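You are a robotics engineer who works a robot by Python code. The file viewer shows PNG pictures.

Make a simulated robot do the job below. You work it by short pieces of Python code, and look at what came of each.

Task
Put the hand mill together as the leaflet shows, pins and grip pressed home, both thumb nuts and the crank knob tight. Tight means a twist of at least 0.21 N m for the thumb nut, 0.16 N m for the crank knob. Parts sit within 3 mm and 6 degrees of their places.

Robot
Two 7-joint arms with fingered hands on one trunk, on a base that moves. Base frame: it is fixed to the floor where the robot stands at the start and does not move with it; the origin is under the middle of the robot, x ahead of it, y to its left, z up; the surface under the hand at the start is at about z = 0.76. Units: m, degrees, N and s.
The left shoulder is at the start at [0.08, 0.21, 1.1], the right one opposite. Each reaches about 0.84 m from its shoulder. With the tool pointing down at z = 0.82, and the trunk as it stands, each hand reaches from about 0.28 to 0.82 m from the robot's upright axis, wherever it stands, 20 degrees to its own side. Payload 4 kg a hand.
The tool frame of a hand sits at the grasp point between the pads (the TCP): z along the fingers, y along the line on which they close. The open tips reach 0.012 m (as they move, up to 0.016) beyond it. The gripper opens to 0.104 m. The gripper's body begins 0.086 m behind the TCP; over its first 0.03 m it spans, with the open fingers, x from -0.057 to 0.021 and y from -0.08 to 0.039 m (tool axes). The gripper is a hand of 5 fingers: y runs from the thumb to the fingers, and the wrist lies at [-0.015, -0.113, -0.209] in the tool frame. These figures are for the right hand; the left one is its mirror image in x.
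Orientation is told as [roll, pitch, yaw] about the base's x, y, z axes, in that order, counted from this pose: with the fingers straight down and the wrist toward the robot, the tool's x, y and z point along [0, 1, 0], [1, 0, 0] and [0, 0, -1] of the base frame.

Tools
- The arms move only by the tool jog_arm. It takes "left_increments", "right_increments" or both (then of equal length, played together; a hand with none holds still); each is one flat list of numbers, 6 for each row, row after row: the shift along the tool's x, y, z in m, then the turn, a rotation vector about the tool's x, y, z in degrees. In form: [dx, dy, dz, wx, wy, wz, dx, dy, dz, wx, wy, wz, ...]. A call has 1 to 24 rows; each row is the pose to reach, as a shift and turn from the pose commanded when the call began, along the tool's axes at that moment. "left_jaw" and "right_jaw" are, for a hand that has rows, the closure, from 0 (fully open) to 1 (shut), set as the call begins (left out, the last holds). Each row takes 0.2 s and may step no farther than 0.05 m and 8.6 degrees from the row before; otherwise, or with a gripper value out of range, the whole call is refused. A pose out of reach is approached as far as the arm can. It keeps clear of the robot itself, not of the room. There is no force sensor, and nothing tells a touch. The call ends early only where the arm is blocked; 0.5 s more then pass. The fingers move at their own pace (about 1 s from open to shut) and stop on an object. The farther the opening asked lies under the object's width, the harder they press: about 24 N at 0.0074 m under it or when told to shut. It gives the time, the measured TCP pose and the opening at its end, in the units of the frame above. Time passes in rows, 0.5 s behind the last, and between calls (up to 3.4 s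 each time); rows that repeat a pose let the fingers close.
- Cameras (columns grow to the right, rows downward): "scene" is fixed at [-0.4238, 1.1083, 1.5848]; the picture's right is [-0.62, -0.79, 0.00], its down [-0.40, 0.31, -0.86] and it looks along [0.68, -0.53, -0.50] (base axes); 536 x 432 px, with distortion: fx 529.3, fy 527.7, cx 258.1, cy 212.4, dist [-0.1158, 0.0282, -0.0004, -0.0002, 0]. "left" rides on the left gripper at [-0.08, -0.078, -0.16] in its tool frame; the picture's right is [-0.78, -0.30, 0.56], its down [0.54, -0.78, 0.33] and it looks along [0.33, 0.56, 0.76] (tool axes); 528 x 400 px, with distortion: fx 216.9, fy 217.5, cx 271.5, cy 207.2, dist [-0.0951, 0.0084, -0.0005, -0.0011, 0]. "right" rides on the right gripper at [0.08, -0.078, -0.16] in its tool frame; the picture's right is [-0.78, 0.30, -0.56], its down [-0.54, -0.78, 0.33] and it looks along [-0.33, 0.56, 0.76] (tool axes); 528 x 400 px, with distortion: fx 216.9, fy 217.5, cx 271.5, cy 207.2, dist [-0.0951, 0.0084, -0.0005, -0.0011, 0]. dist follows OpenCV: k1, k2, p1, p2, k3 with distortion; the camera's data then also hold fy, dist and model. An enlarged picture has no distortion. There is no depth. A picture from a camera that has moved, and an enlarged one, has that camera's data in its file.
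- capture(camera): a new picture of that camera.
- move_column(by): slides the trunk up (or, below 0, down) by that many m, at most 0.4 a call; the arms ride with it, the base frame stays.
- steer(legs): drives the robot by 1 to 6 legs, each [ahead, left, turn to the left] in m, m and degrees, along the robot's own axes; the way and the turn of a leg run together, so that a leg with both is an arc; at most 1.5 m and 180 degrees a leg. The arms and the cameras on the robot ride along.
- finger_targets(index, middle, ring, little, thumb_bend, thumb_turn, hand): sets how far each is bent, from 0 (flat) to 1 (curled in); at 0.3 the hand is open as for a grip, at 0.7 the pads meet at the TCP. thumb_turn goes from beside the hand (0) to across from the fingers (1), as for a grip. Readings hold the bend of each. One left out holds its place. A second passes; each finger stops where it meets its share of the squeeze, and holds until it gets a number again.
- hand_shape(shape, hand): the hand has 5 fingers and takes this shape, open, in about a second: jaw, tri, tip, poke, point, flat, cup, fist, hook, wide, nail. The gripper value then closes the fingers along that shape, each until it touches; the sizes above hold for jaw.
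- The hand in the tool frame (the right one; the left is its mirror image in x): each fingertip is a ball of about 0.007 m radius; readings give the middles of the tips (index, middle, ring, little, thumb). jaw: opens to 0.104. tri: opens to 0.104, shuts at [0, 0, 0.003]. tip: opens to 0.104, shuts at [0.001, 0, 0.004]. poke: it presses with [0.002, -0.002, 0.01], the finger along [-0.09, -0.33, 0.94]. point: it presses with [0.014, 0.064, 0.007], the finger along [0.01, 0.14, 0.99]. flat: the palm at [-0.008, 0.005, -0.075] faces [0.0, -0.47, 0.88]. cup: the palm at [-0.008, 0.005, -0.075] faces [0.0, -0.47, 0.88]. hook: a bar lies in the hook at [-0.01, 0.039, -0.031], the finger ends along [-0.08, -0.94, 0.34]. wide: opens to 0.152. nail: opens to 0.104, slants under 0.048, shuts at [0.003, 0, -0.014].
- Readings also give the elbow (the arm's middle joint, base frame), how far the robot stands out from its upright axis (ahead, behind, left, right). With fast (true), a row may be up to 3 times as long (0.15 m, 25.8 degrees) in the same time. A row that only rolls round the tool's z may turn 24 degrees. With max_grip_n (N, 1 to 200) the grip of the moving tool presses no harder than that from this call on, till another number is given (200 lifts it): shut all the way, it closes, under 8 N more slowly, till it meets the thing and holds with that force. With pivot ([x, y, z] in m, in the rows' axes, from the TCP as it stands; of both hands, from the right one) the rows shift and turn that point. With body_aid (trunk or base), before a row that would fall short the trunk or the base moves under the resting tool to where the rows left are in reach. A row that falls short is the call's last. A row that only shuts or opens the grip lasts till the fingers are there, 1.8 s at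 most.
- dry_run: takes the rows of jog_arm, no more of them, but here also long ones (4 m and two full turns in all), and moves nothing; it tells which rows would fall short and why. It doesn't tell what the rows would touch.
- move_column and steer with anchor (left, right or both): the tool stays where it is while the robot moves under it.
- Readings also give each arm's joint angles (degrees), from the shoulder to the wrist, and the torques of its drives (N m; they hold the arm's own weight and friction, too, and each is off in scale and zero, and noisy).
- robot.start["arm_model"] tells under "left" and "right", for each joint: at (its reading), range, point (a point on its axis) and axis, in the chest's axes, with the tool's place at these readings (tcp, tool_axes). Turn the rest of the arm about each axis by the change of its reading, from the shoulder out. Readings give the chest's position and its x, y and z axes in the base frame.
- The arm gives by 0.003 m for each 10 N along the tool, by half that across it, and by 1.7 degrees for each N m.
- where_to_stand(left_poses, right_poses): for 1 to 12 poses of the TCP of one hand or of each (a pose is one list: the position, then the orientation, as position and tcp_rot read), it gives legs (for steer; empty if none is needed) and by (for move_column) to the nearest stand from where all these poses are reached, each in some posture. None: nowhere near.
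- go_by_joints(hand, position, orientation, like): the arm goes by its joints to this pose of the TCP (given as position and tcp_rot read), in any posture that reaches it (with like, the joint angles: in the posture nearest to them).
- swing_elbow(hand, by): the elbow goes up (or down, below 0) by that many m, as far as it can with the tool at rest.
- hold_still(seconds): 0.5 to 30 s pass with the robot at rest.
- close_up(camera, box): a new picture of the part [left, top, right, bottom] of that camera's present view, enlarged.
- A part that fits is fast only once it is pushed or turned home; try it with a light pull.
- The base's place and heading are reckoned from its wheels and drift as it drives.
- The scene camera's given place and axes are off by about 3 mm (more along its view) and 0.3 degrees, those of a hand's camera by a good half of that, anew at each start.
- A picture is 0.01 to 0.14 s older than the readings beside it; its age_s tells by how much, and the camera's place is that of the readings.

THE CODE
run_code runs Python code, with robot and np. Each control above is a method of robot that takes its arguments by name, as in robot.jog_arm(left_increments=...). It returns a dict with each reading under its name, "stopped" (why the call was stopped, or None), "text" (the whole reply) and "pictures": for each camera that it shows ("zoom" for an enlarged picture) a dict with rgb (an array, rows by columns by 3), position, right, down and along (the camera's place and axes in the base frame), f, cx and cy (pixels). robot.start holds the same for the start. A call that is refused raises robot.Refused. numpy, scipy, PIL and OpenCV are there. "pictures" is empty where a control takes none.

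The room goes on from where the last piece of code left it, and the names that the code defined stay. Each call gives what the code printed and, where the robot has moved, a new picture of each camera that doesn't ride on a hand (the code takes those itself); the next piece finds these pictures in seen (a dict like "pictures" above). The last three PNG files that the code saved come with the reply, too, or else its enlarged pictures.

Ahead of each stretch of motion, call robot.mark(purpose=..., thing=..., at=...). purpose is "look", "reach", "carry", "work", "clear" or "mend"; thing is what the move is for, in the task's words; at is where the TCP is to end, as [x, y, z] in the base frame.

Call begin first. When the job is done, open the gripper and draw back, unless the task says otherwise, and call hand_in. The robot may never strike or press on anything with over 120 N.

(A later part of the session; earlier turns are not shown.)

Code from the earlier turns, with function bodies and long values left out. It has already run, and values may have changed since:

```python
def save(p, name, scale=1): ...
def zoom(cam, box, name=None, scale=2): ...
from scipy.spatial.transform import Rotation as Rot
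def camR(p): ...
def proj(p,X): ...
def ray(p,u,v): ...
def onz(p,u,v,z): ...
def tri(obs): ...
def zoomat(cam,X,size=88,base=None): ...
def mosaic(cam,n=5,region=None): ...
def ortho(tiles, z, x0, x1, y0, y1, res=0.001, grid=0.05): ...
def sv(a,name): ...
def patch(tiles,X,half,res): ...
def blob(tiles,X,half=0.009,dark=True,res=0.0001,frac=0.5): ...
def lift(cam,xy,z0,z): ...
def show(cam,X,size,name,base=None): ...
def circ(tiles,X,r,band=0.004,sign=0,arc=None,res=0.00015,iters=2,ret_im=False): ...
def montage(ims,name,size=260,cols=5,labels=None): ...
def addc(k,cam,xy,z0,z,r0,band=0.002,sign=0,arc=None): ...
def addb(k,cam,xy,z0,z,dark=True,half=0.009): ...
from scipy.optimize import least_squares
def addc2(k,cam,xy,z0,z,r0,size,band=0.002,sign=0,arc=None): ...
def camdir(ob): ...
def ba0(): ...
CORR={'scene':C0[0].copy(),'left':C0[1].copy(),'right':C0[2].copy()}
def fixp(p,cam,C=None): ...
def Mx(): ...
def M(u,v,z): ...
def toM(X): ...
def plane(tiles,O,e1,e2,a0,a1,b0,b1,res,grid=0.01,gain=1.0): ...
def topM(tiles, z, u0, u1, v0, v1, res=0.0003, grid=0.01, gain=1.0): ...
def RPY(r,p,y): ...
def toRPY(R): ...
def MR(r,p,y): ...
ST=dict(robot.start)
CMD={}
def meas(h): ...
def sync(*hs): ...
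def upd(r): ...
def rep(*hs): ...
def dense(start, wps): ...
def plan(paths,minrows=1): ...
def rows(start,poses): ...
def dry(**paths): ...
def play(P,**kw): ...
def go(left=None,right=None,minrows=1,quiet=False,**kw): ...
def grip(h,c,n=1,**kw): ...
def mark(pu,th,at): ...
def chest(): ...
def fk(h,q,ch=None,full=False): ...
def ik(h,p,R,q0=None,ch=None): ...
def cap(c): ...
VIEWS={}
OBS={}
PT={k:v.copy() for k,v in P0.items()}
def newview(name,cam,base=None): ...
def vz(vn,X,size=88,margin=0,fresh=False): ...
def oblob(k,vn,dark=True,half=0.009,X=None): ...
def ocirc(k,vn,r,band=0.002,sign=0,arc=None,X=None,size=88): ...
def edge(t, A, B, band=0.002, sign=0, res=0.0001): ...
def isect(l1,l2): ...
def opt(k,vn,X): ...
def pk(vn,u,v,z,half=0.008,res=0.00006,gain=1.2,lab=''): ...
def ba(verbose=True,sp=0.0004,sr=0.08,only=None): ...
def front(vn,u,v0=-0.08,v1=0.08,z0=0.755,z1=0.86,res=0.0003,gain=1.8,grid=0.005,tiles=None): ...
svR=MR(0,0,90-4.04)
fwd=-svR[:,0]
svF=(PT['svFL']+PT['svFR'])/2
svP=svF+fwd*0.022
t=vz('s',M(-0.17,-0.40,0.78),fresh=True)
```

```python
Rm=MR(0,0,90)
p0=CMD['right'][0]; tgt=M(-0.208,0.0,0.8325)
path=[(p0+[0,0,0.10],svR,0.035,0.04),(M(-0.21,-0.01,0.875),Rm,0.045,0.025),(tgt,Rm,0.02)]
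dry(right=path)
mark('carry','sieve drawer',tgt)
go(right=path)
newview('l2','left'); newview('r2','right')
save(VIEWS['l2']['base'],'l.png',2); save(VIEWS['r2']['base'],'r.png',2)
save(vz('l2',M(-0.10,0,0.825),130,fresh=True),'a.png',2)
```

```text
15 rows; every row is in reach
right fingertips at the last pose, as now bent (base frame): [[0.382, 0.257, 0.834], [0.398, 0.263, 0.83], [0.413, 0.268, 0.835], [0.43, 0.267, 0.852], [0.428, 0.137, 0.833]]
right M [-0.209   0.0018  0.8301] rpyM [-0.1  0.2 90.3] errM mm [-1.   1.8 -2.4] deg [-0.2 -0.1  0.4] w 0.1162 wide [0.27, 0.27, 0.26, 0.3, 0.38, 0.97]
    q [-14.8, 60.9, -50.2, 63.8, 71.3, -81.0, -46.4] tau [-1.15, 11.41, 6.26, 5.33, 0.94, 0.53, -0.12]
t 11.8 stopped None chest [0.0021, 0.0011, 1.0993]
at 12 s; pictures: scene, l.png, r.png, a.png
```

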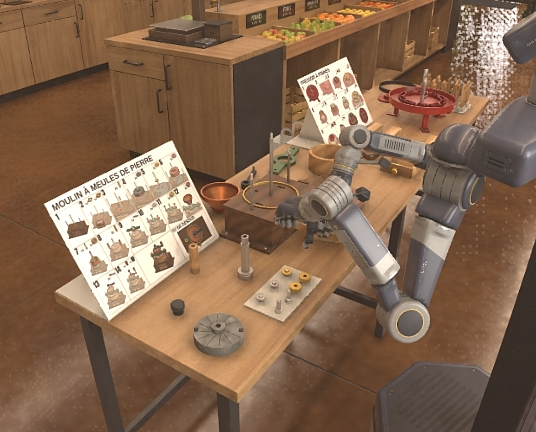

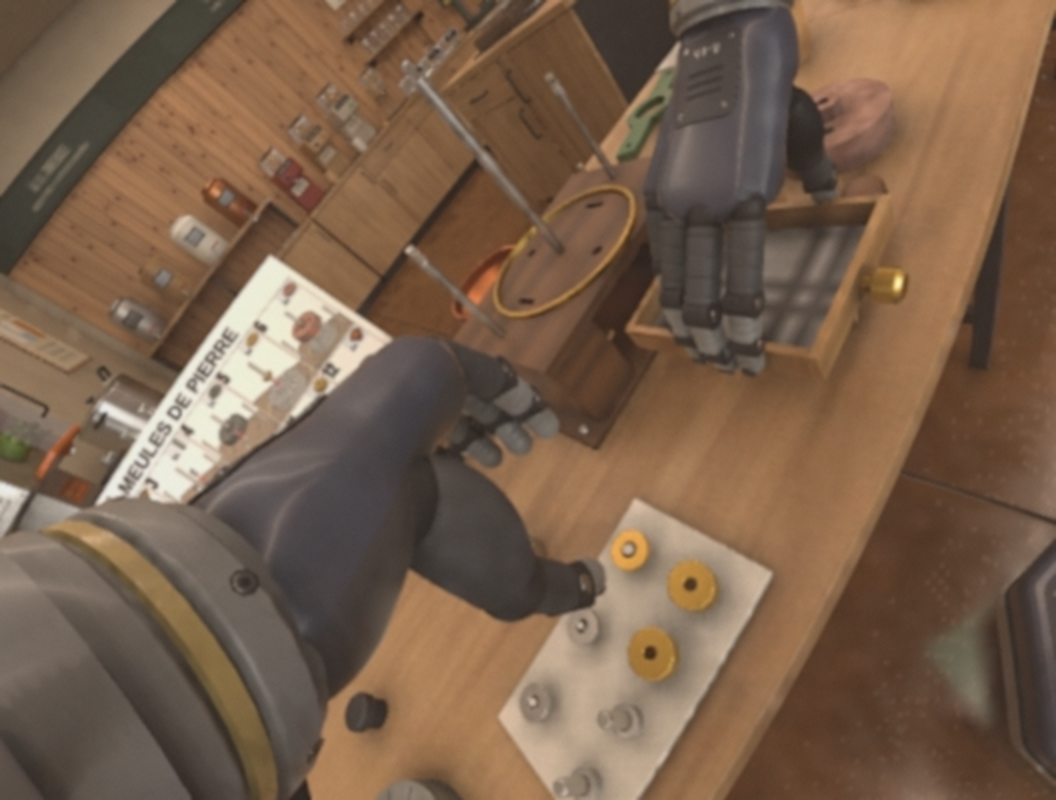

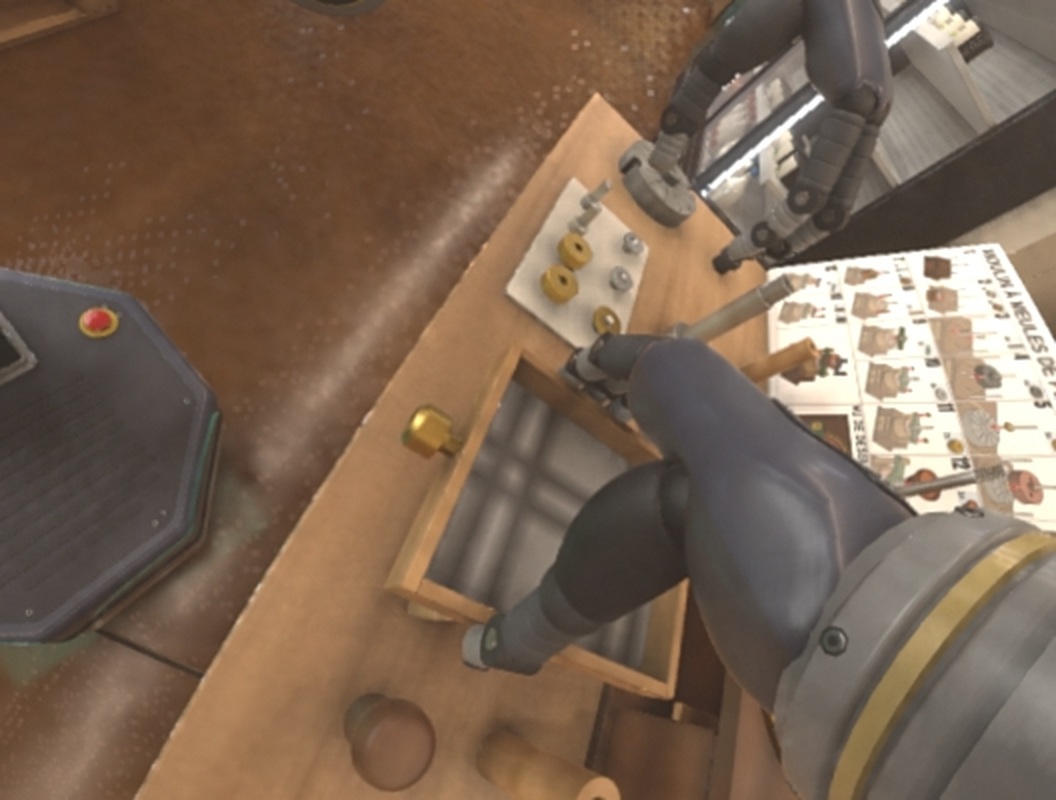

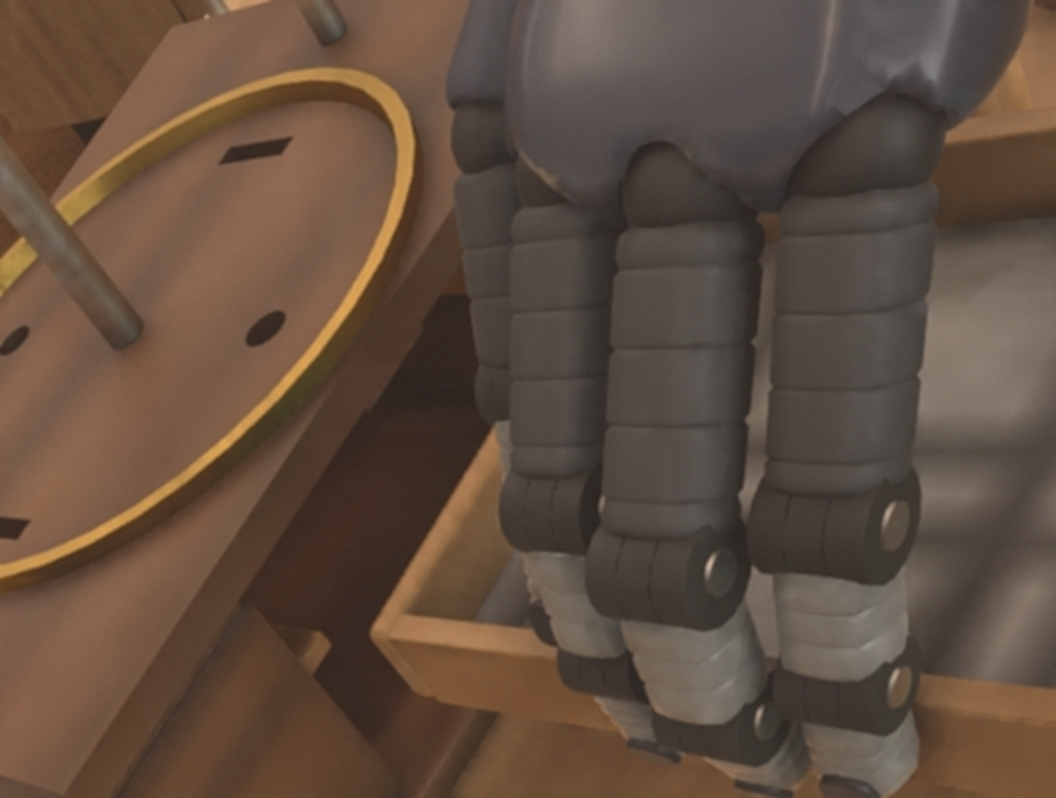

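```python
def viewtop(vn,z,u0,u1,v0,v1,res=0.0003,grid=0.01,gain=1.2,size=110):
    V=VIEWS[vn]
    for u in np.linspace(u0,u1,max(2,int((u1-u0)/0.03)+2))[1:-1] if u1-u0>0.03 else [(u0+u1)/2]:
        for v in np.linspace(v0,v1,max(2,int((v1-v0)/0.03)+2))[1:-1] if v1-v0>0.03 else [(v0+v1)/2]:
            X=M(u,v,z); uu,vv=proj(V['fix'],X)[0]; H,W=V['base']['rgb'].shape[:2]
            if 0<uu<W and 0<vv<H: vz(vn,X,size,margin=0.012)
    a=topM([V['fix']],z,u0,u1,v0,v1,res,0,gain); b=topM(V['tiles'],z,u0,u1,v0,v1,res,0,gain); c=topM(V['tiles'],z,u0,u1,v0,v1,res,grid,gain)
    m=b.sum(2)==0; c=c.astype(int); c[m]+=(a[m]*0.78).astype(int); return np.clip(c,0,255).astype(np.uint8)
z=0.8384
sv(np.hstack([viewtop(vn,z,-0.245,-0.07,-0.075,0.075,0.00028,size=150) for vn in ('l2','r2')]),'a.png')
sv(np.hstack([front('r2',-0.0795,-0.08,-0.03,0.79,0.86,0.00012),front('l2',-0.0795,0.03,0.08,0.79,0.86,0.00012)]),'b.png')
```

```text
at 12 s; pictures: a.png, b.png
```

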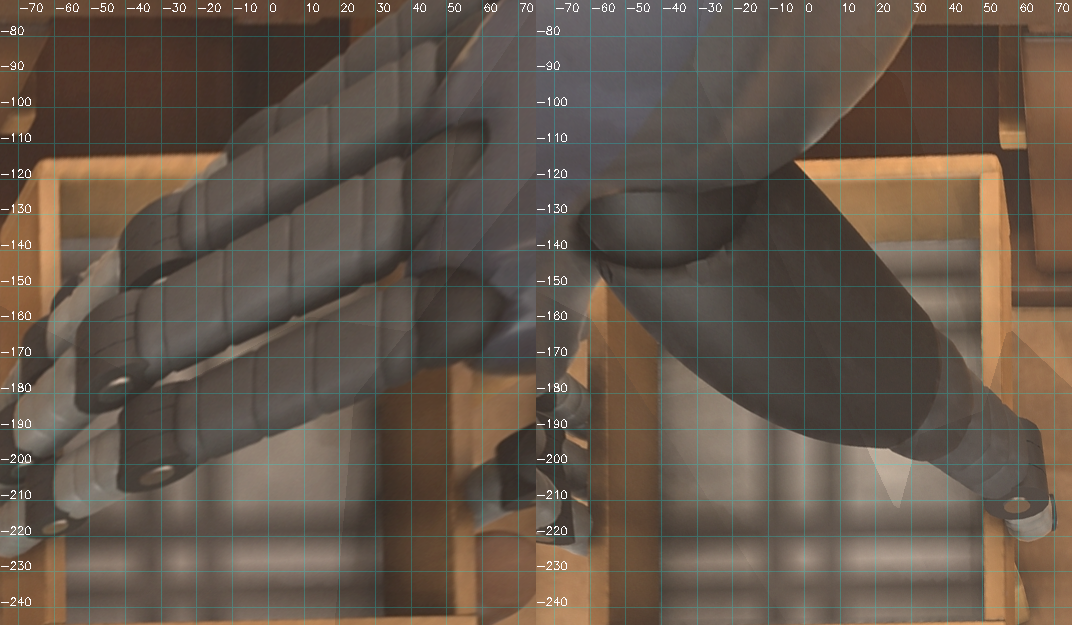

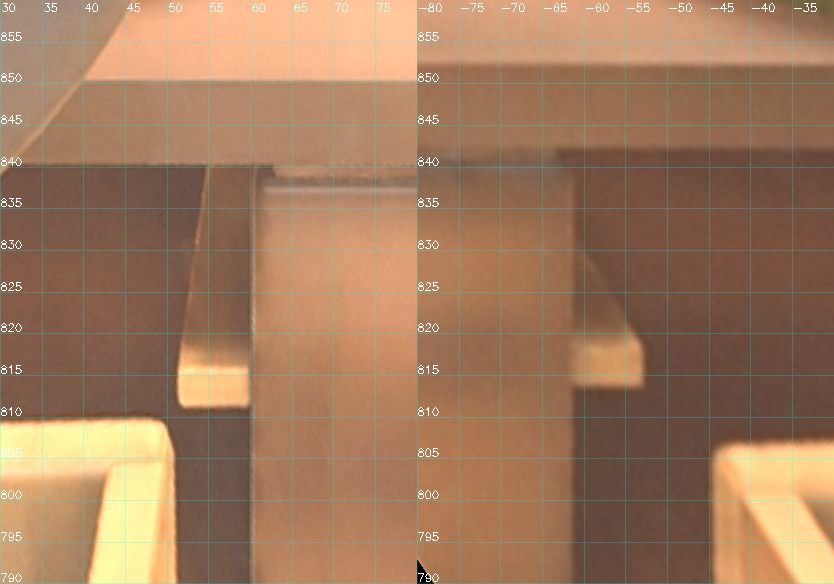

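```python
f1=VIEWS['l2']['fix'];f2=VIEWS['r2']['fix']
for a,b in (((820,360),(518,346)),((890,195),(387,588))):
    X,e=tri([(f1,a[0]/2-.25,a[1]/2-.25),(f2,b[0]/2-.25,b[1]/2-.25)]); print(toM(X),e)
print(toM(f1['position']),toM(f2['position']))
sv(np.hstack([viewtop(vn,z,-0.28,-0.09,-0.075,0.075,0.00028,size=150) for vn in ('l2','r2')]),'a.png')
```

```text
[-0.2495  0.0607  0.836 ] [0.8, 0.8]
[-0.2505 -0.0579  0.8379] [3.0, 3.0]
[-0.3386  0.1898  1.0427] [-0.2903 -0.0759  0.9898]
at 12 s; pictures: a.png
```

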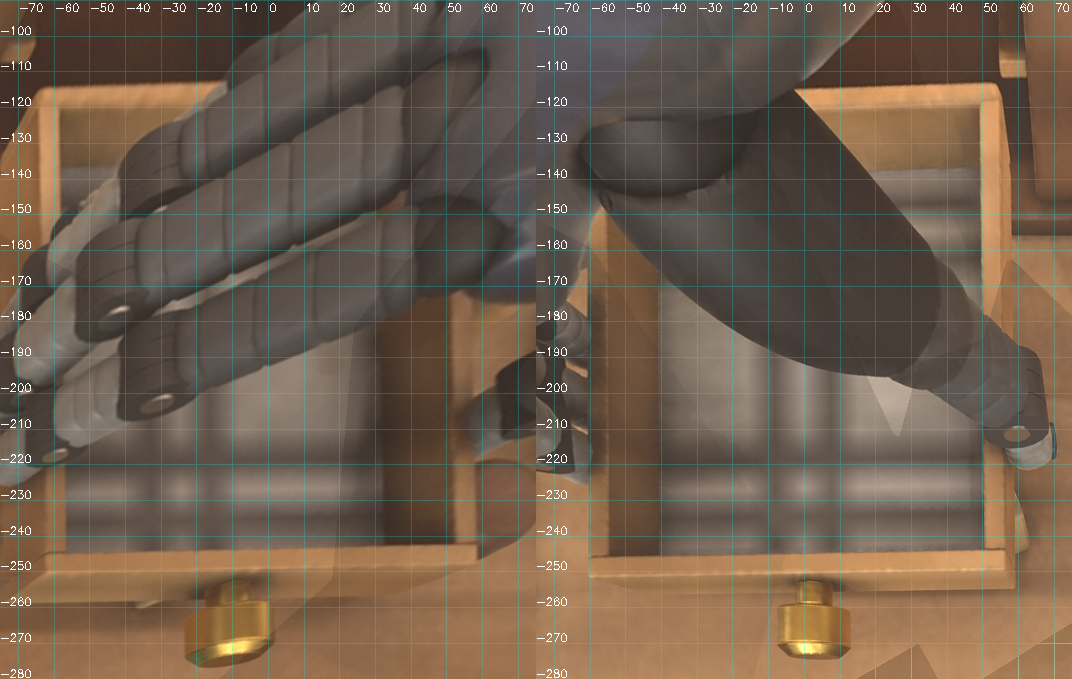

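```python
def dR(ru=0,rv=0,rz=0): return Rot.from_rotvec(Mx()@np.radians([ru,rv,rz])).as_matrix()
def dM(u=0,v=0,z=0): return Mx()@np.array([u,v,z],float)
p,R=CMD['right']
tgt=p+dM(0.028,-0.0030,0.0022)
mark('carry','sieve drawer',tgt)
go(right=[(tgt,dR(1.2,0,-0.95)@R,0.012)])
newview('l3','left'); newview('r3','right')
ims=[];labs=[]
for k in ('holeA','holeB','nut1','nut2'): oblob(k,'l3')
oblob('slL','l3',half=0.016); ocirc('wB','l3',0.014); ocirc('w2','l3',0.012)
ba(only=[])
z=0.841
sv(np.hstack([viewtop(vn,z,-0.24,-0.06,-0.075,0.075,0.00028,size=150) for vn in ('l3','r3')]),'a.png')
save(vz('l3',M(-0.085,0.055,0.825),60,fresh=True),'b.png',2); save(vz('r3',M(-0.085,-0.055,0.825),88,fresh=True),'c.png',2)
```

```text
right M [-0.1808 -0.0013  0.8336] rpyM [ 0.1 -0.9 89.2] errM mm [-0.8  1.7 -1.1] deg [-0.3  0.1  0.1] w 0.1149 wide [0.27, 0.27, 0.26, 0.3, 0.38, 0.97]
    q [-16.5, 63.5, -48.1, 56.4, 72.7, -80.0, -50.3] tau [-1.21, 11.64, 6.43, 5.02, 1.0, 0.48, -0.15]
t 12.8 stopped None chest [0.0022, 0.0012, 1.0993]
[[ 0.09  0.74 -2.01 -0.3  -0.23 -0.01]
 [-1.15  0.26 -5.13  0.18 -0.07 -0.08]
 [-1.28 -0.38  0.14  0.05  0.03 -0.04]]
sd [[1.5, 1.5, 2.3], [0.8, 0.7, 1.0], [0.7, 0.6, 1.1]]
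l0 [ 0.13 -0.02 -0.27] [-0.01 -0.01 -0.03]
r0 [ 0.16  0.03 -0.38] [ 0.04  0.01 -0.01]
l1 [-0.18  0.52  0.35] [ 0.   -0.02  0.  ]
r1 [-0.06 -0.19  0.31] [ 0.03 -0.06  0.01]
l3 [-0.03 -0.36  0.  ] [-0.03  0.    0.01]
at 13 s; pictures: scene, a.png, b.png, c.png
```

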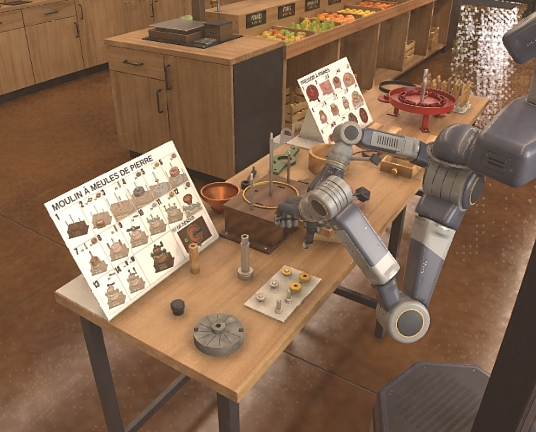

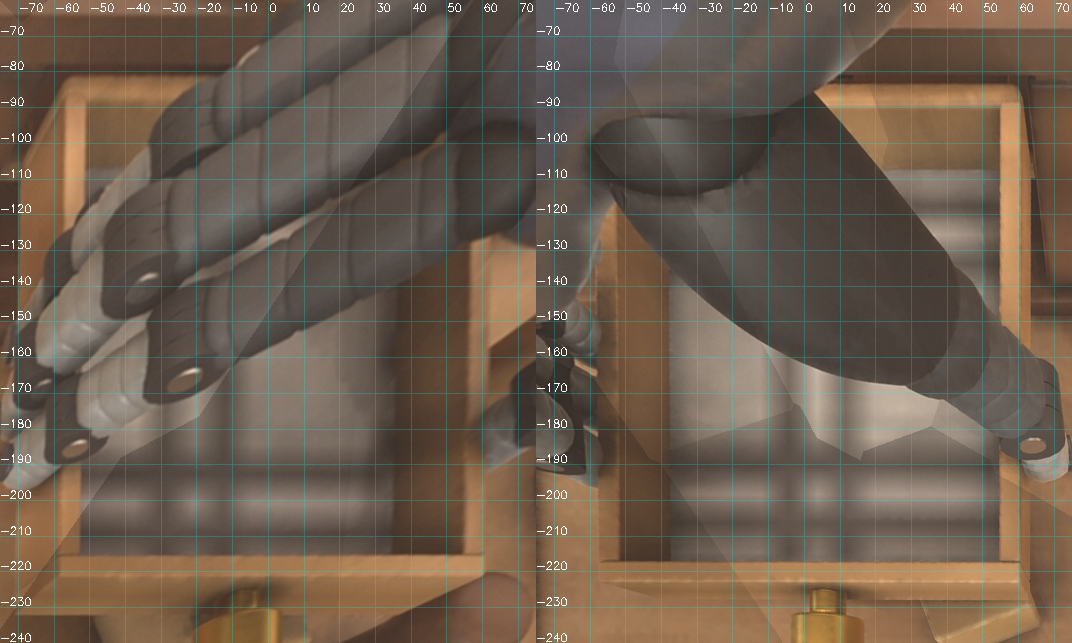

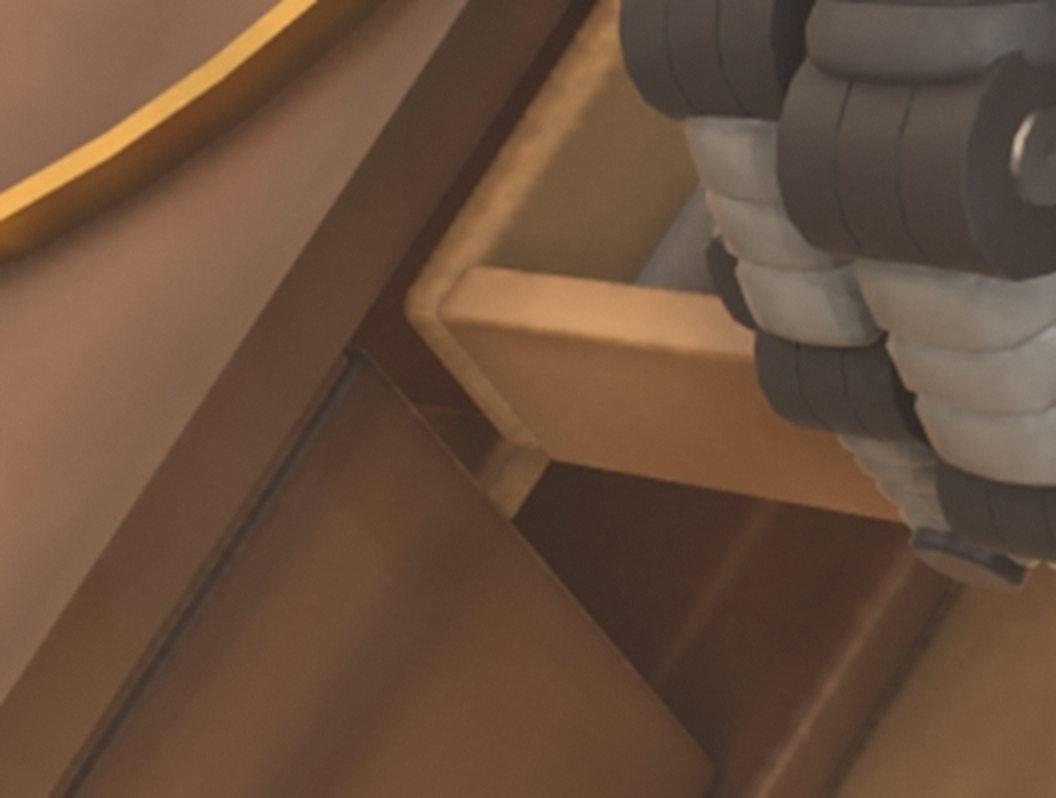

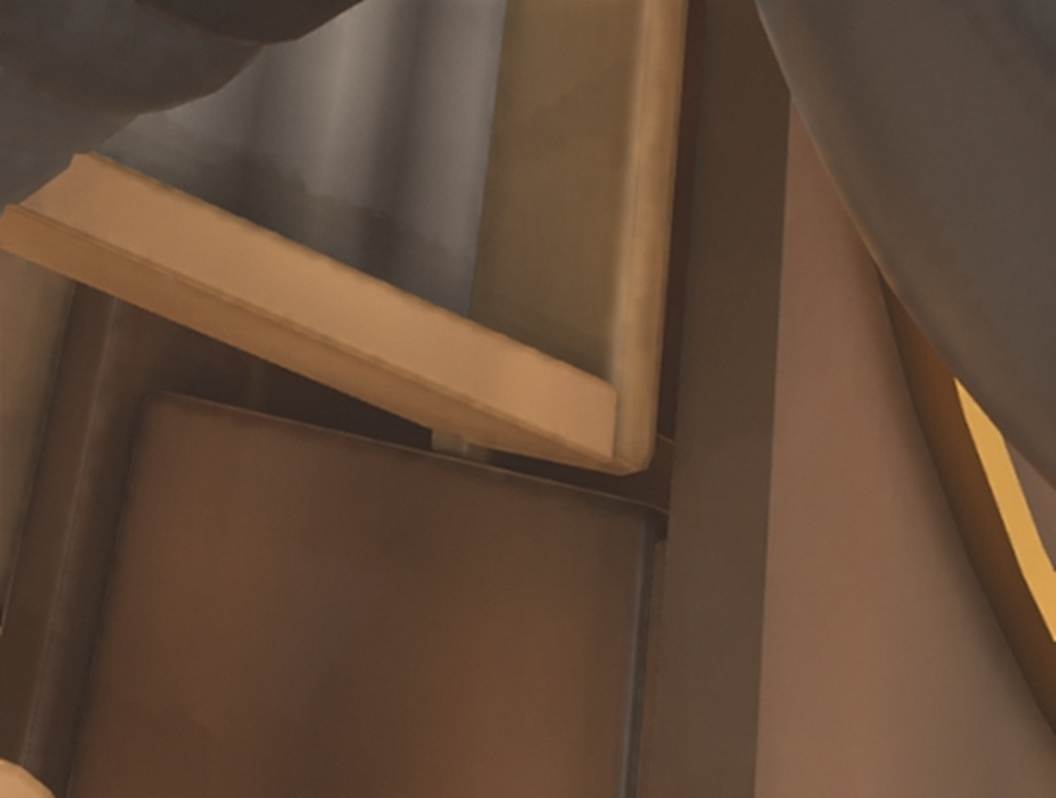

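```python
print(toM(VIEWS['r3']['fix']['position']),toM(VIEWS['l3']['fix']['position']))
a=np.hstack([front('l3',-0.0795,0.04,0.075,0.805,0.86,0.0001),front('r3',-0.0795,-0.075,-0.04,0.805,0.86,0.0001)])
b=np.hstack([front('l3',-0.085,0.04,0.075,0.805,0.86,0.0001),front('r3',-0.085,-0.075,-0.04,0.805,0.86,0.0001)])
sv(np.hstack([a,b]),'a.png')
```

```text
[-0.2642 -0.0816  0.9925] [-0.3385  0.1893  1.0425]
at 13 s; pictures: a.png
```

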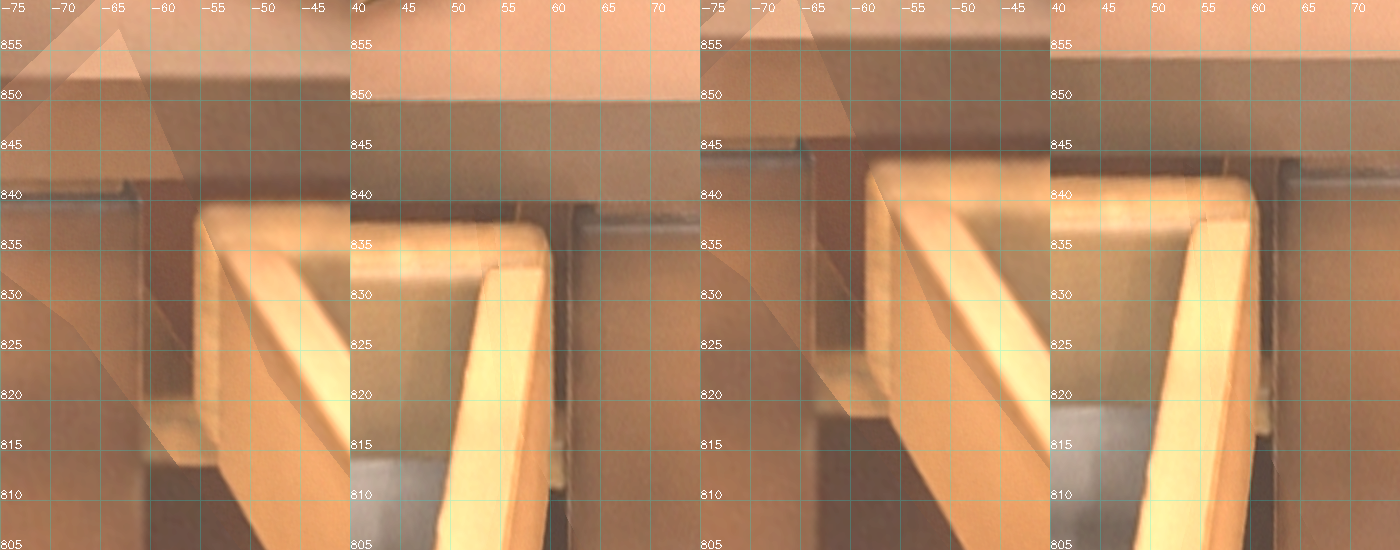

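```python
p,R=CMD['right']
tgt=p+dM(0.041,0.0004,-0.0025)
mark('carry','sieve drawer',tgt)
go(right=[(p+dM(0.001,0.0004,-0.0022),R,0.008,0.001),(tgt,R,0.012)])
newview('l4','left'); newview('r4','right')
save(vz('l4',M(-0.11,0.04,0.835),110,fresh=True),'b.png',2); save(VIEWS['r4']['base'],'r.png',2)
```

```text
right M [-0.1388 -0.0025  0.8331] rpyM [-0.2 -1.3 89.2] errM mm [0.2 0.1 0.9] deg [ 0.1 -0.2  0.1] w 0.1148 wide [0.27, 0.27, 0.26, 0.3, 0.38, 0.97]
    q [-21.1, 69.1, -45.4, 40.9, 74.8, -78.6, -59.3] tau [-0.45, 13.02, 5.2, 5.56, 0.93, 0.4, -0.06]
t 14.1 stopped None chest [0.0023, 0.0014, 1.0993]
at 14 s; pictures: scene, b.png, r.png
```

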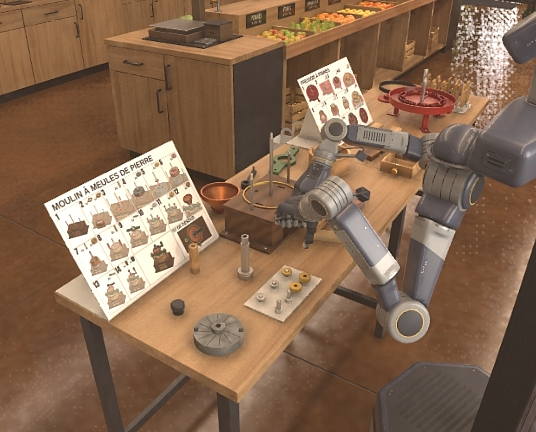

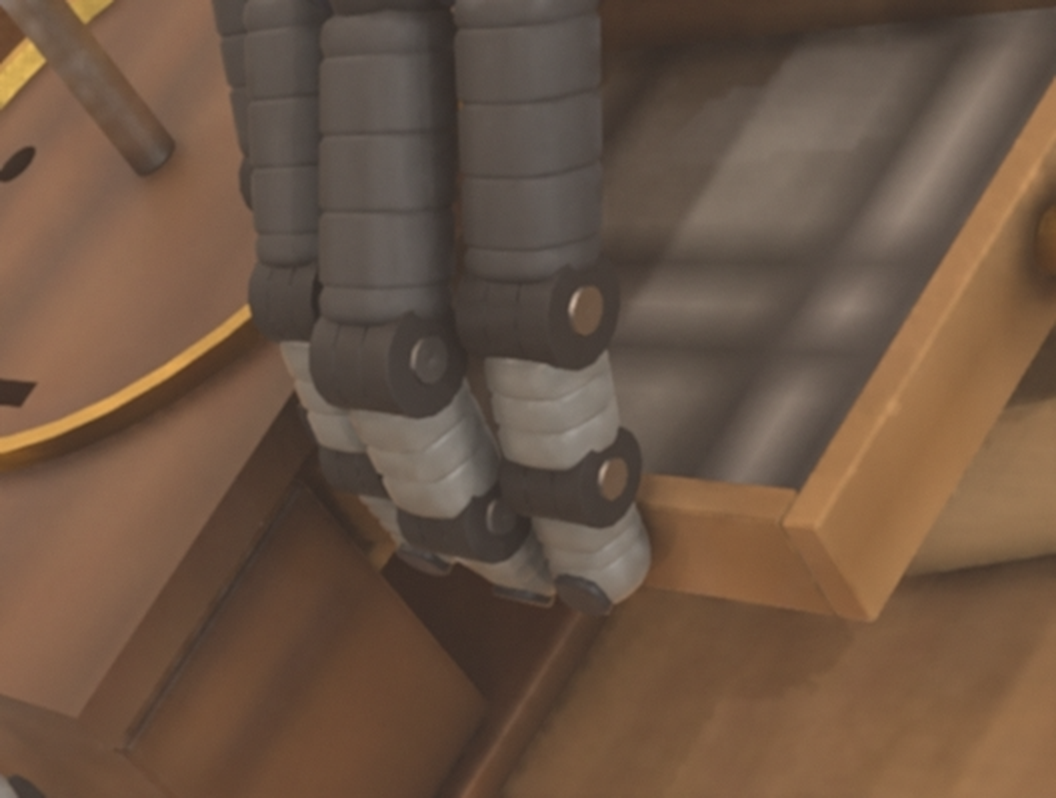

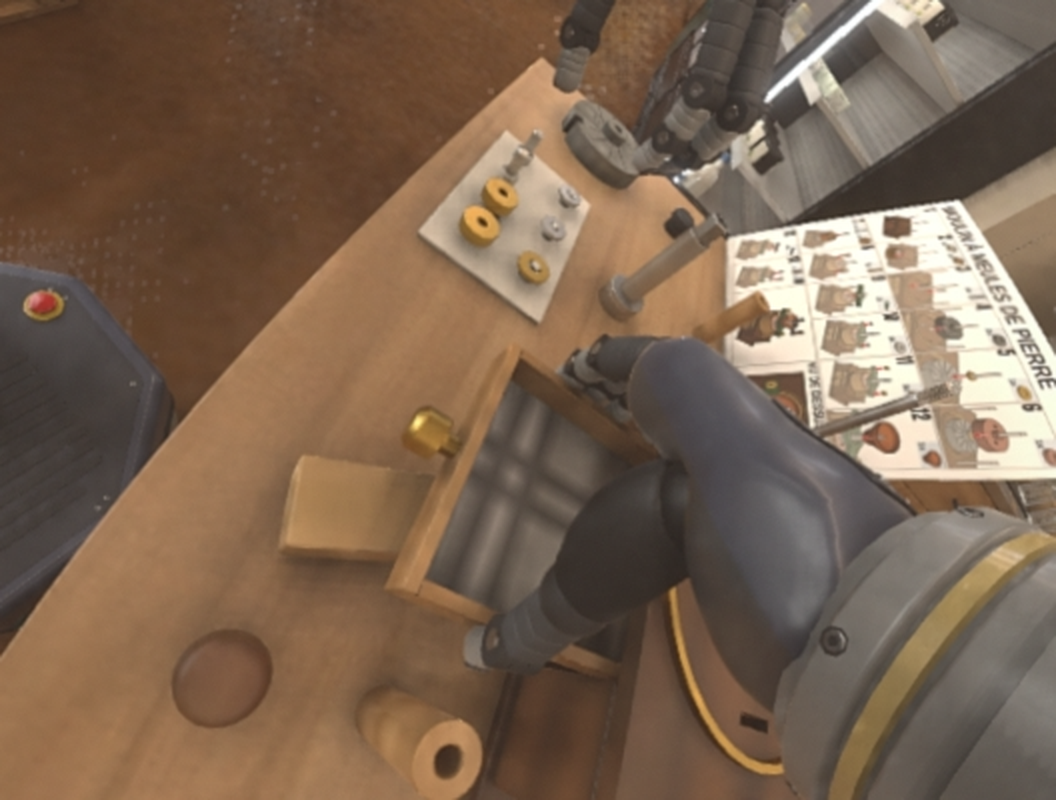

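```python
p,R=CMD['right']; tgt=p+dM(0.0155,0,-0.0005)
mark('carry','sieve drawer',tgt)
upd(robot.finger_targets(little=0.0,hand='right')); print(ST['right_bend'],ST['right_fingertips'],ST['right_width'])
if ST['right_fingertips'][3][2]<-0.030:
    go(right=[(tgt,R,0.01)])
    print(ST['right_bend'],ST['right_fingertips'])
newview('l4','left'); newview('r4','right')
save(vz('l4',M(-0.11,0.04,0.835),110,fresh=True),'b.png',2); save(VIEWS['r4']['base'],'r.png',2)
```

```text
[0.28, 0.27, 0.27, 0.19, 0.19, 0.97] [[0.0063, 0.0648, -0.0019], [-0.0113, 0.0641, 0.0021], [-0.0277, 0.0653, -0.0021], [-0.0492, 0.0641, -0.0233], [-0.0008, -0.0642, -0.0007]] 0.1145
at 15 s; pictures: scene, b.png, r.png
```

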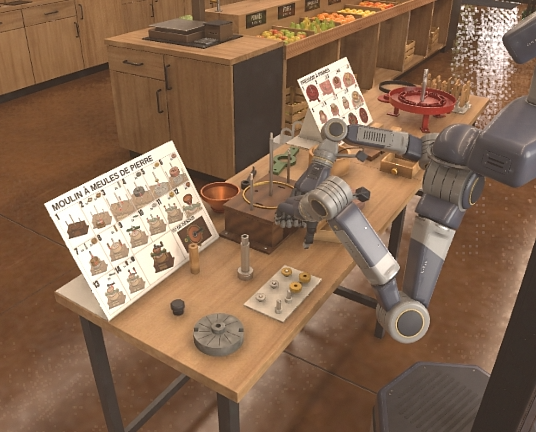

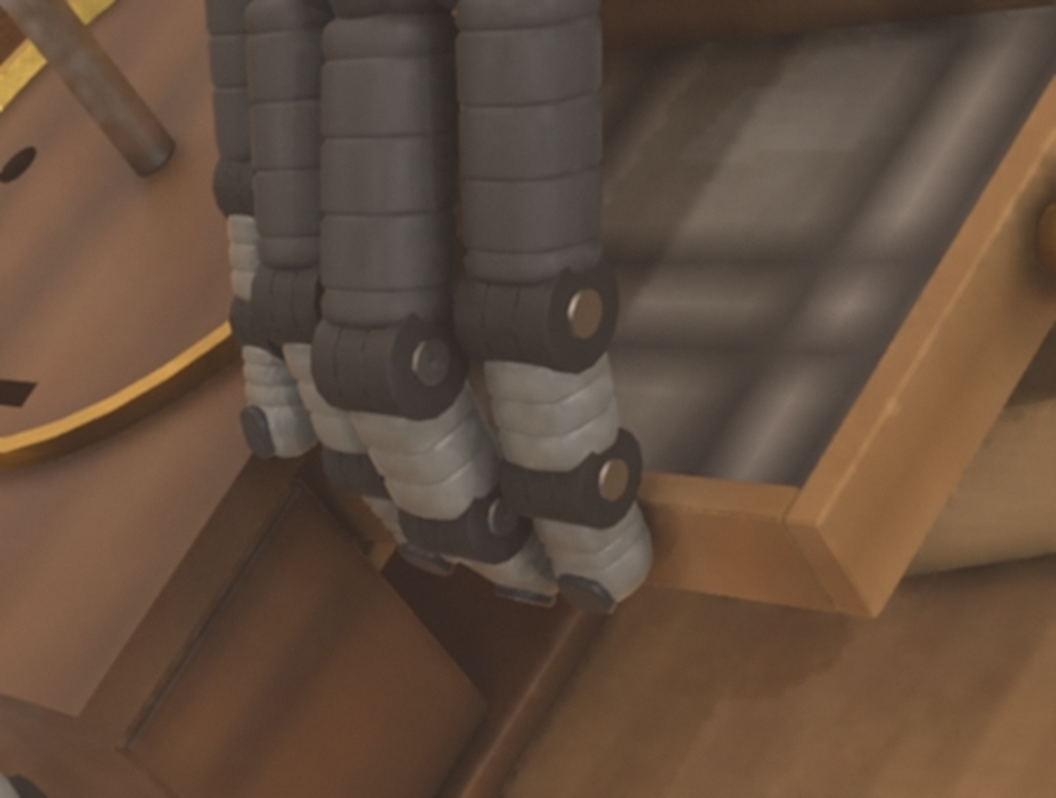

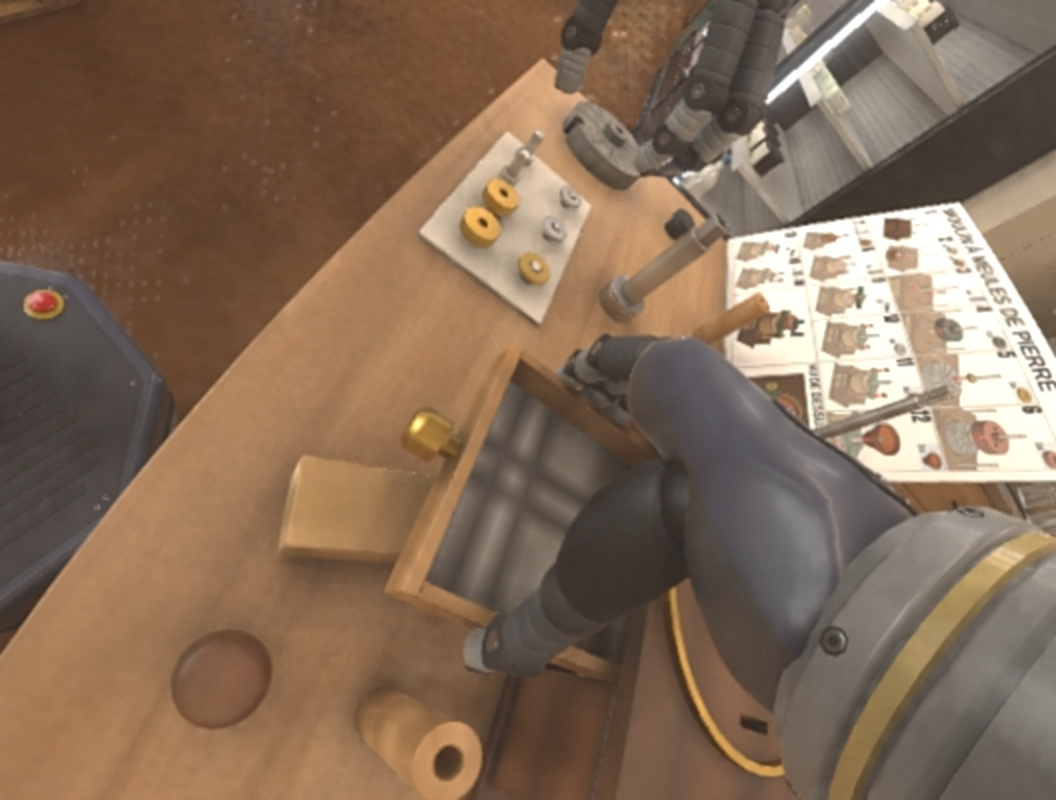

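```python
p,R=CMD['right']; tgt=p+dM(0.0150,0,-0.0005)
mark('mend','sieve drawer',tgt)
go(right=[(p+dM(-0.007,0,0),R,0.01)])
upd(robot.finger_targets(little=0.0,hand='right')); print(ST['right_bend'],ST['right_fingertips'],ST['right_width'])
if ST['right_fingertips'][3][2]<-0.030:
    mark('carry','sieve drawer',tgt)
    go(right=[(tgt,R,0.012)])
    print(ST['right_bend'],ST['right_fingertips'])
newview('l4','left'); newview('r4','right')
save(vz('l4',M(-0.11,0.04,0.835),110,fresh=True),'b.png',2)
```

```text
right M [-0.147  -0.003   0.8325] rpyM [-0.3 -1.2 89.4] errM mm [-1.  -0.4  0.3] deg [-0.  -0.3  0.4] w 0.1145 fingers [0.28, 0.27, 0.27, 0.18, 0.15, 0.98]
    q [-20.2, 67.8, -45.8, 44.2, 74.2, -78.9, -57.8] tau [-0.31, 12.99, 5.38, 4.75, 0.87, -0.02, -0.04]
t 15.8 stopped None chest [0.002, 0.0021, 1.0992]
[0.28, 0.27, 0.27, 0.1, 0.12, 0.98] [[0.0066, 0.0633, -0.0011], [-0.0104, 0.0641, 0.0028], [-0.0279, 0.0644, -0.0018], [-0.051, 0.0703, -0.0298], [-0.0021, -0.0652, -0.0018]] 0.1148
at 17 s; pictures: scene, b.png
```

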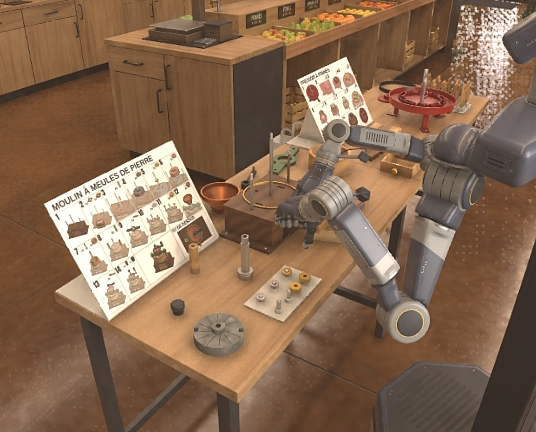

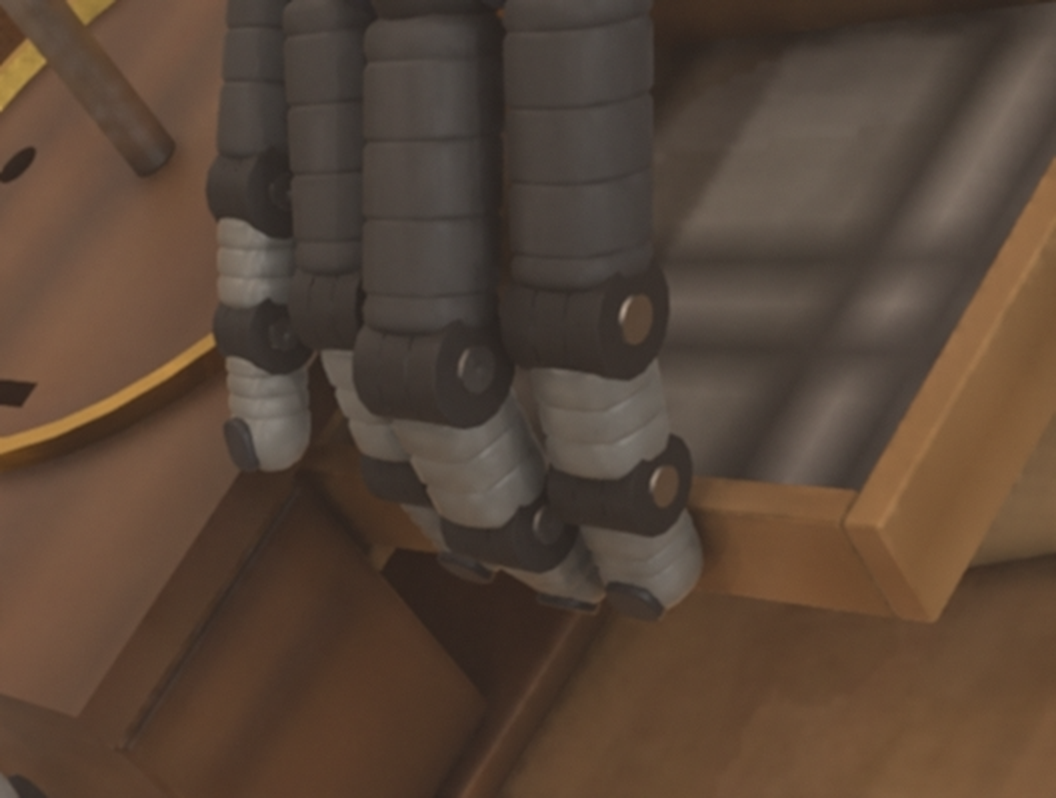

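```python
def tipsnow(h):
    r=robot.dry_run(**{h+'_increments':[0.0]*6}); import re,ast
    m=re.search(r'\[\[.*\]\]',r['text']); return np.array(ast.literal_eval(m.group(0))), r
T,r=tipsnow('right'); print(toM(T)); print(r.keys())
c=robot.capture(camera='left'); print(c.keys())
```

```text
[[-0.1515  0.0614  0.834 ]
 [-0.1345  0.062   0.83  ]
 [-0.119   0.0609  0.835 ]
 [-0.0949  0.0665  0.864 ]
 [-0.1456 -0.0673  0.833 ]]
dict_keys(['stopped', 'text', 'every row is in reach', 'right fingertips at the last pose, as now bent (base frame)', 'pictures'])
dict_keys(['stopped', 'text', 'taken', 'pictures'])
at 17 s; pictures: scene
```

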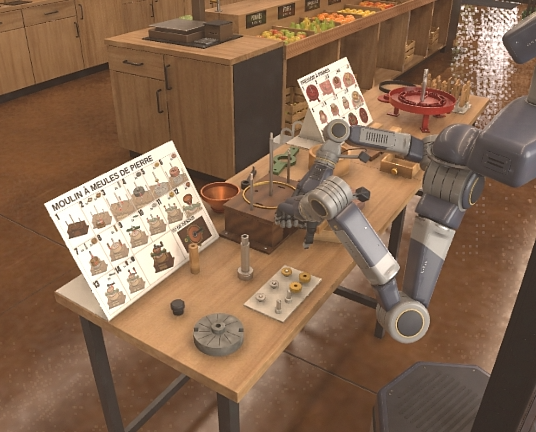

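```python
p,R=CMD['right']; tgt=p+dM(0.0225,0,0.0)
mark('carry','sieve drawer',tgt)
go(right=[(tgt,R,0.012)])
print(ST['right_bend'],ST['right_fingertips'])
newview('l4','left'); newview('r4','right')
save(vz('l4',M(-0.11,0.04,0.835),110,fresh=True),'b.png',2); save(VIEWS['r4']['base'],'r.png',2)
```

```text
right M [-0.1244 -0.001   0.8315] rpyM [ 0.  -1.2 89.4] errM mm [-0.9  1.6 -0.7] deg [-0.  -0.   0.3] w 0.1149 fingers [0.29, 0.28, 0.28, 0.09, 0.11, 0.98]
    q [-23.7, 71.7, -44.2, 33.5, 75.5, -78.1, -63.3] tau [1.6, 13.67, 4.53, 5.11, 0.27, 0.32, -0.05]
t 17.5 stopped None chest [0.0018, 0.0025, 1.0992]
[0.29, 0.28, 0.28, 0.09, 0.11, 0.98] [[0.0066, 0.0633, -0.0011], [-0.0106, 0.0636, 0.0027], [-0.0268, 0.0627, -0.0016], [-0.0522, 0.0707, -0.0306], [0.0003, -0.0656, -0.0018]]
at 18 s; pictures: scene, b.png, r.png
```

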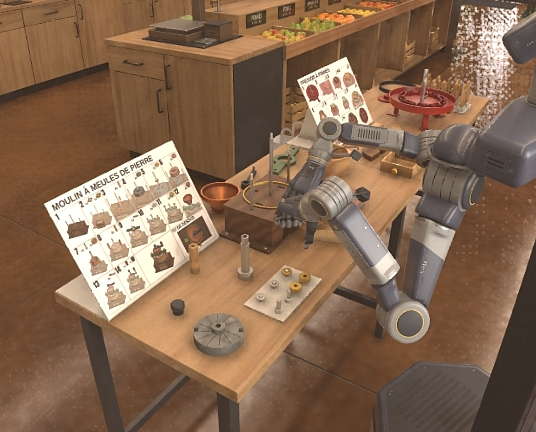

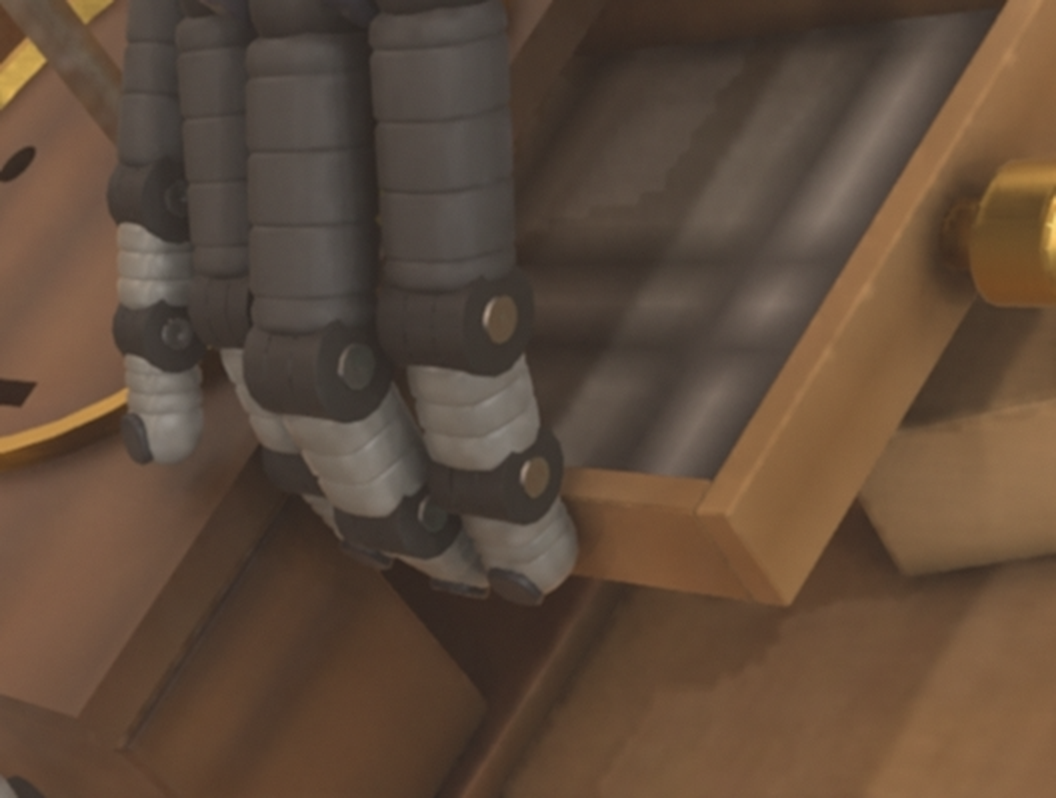

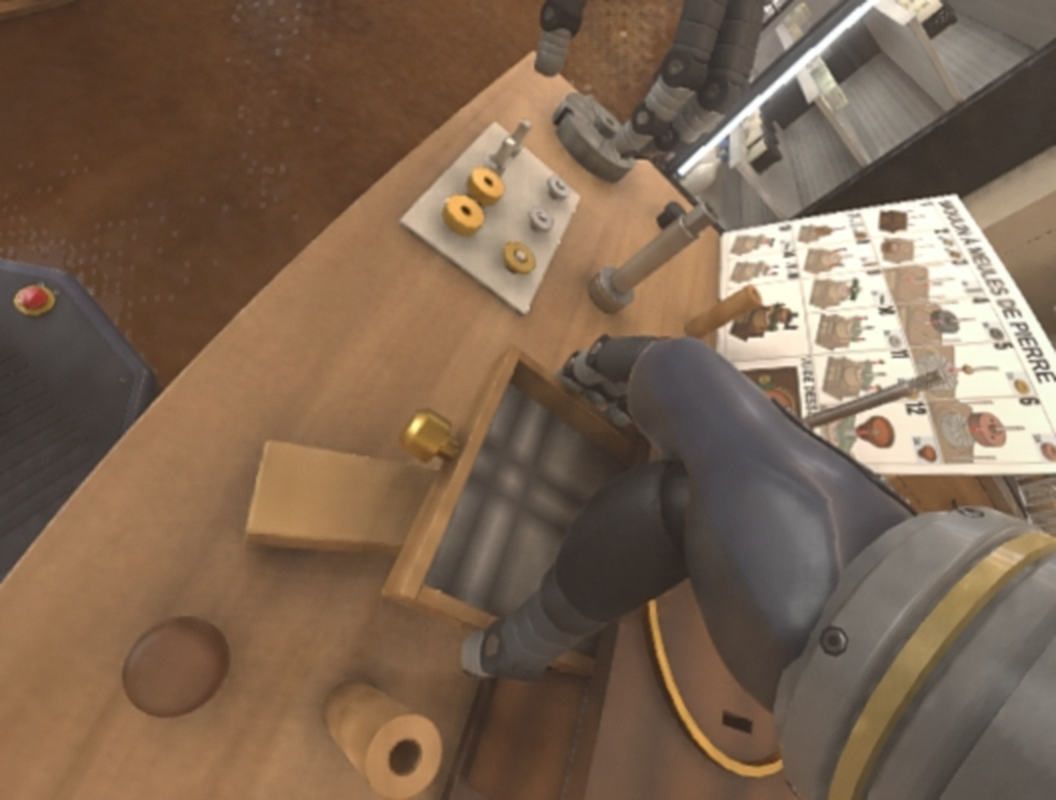

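```python
pR,RR=CMD['right']
flR=MR(0,0,0); flP=M(-0.1935,-0.518-0.030,0.787)
Rp=MR(0,-12,-30); ringT=np.array([0.027,0.037,-0.0005])
pre=M(-0.213,0.0,0.820)-Rp@ringT
pathR=[(pR+dM(-0.012,0,0.07),RR,0.03,0.03),(M(-0.20,-0.2,0.93),MR(0,0,55),0.045,0.1),(flP+[0,0,0.09],flR)]
pathL=[(pre+dM(-0.01,0.07,0.045),Rp,0.03,0.04),(pre,Rp,0.02)]
dry(left=pathL,right=pathR)
print(ik('left',pre,Rp))
mark('clear','sieve drawer',flP+[0,0,0.09])
upd(robot.hand_shape(shape='wide',hand='right'))
newview('l4','left')
save(vz('l4',M(-0.13,0.03,0.825),130,fresh=True),'b.png',2); save(cap('right'),'r.png',2)
```

```text
17 rows; left hand would fall short: row 10, 11, 12 (row 10: the arm would meet the robot's body; short by 0.007 m and 0.0 degrees; another posture of the arm reaches the last pose; with body_aid the robot looks for a place from which the rows are in reach)
left fingertips at the last pose, as now bent (base frame): [[0.399, 0.163, 0.815], [0.402, 0.18, 0.815], [0.405, 0.195, 0.82], [0.408, 0.21, 0.832], [0.328, 0.183, 0.801]]
right fingertips at the last pose, as now bent (base frame): [[0.658, -0.29, 0.878], [0.662, -0.306, 0.874], [0.667, -0.321, 0.879], [0.683, -0.342, 0.908], [0.537, -0.338, 0.879]]
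(array([-26., -20.,  26., 139.,  13., -72.,  -4.]), 0.0)
at 19 s; pictures: scene, b.png, r.png
```

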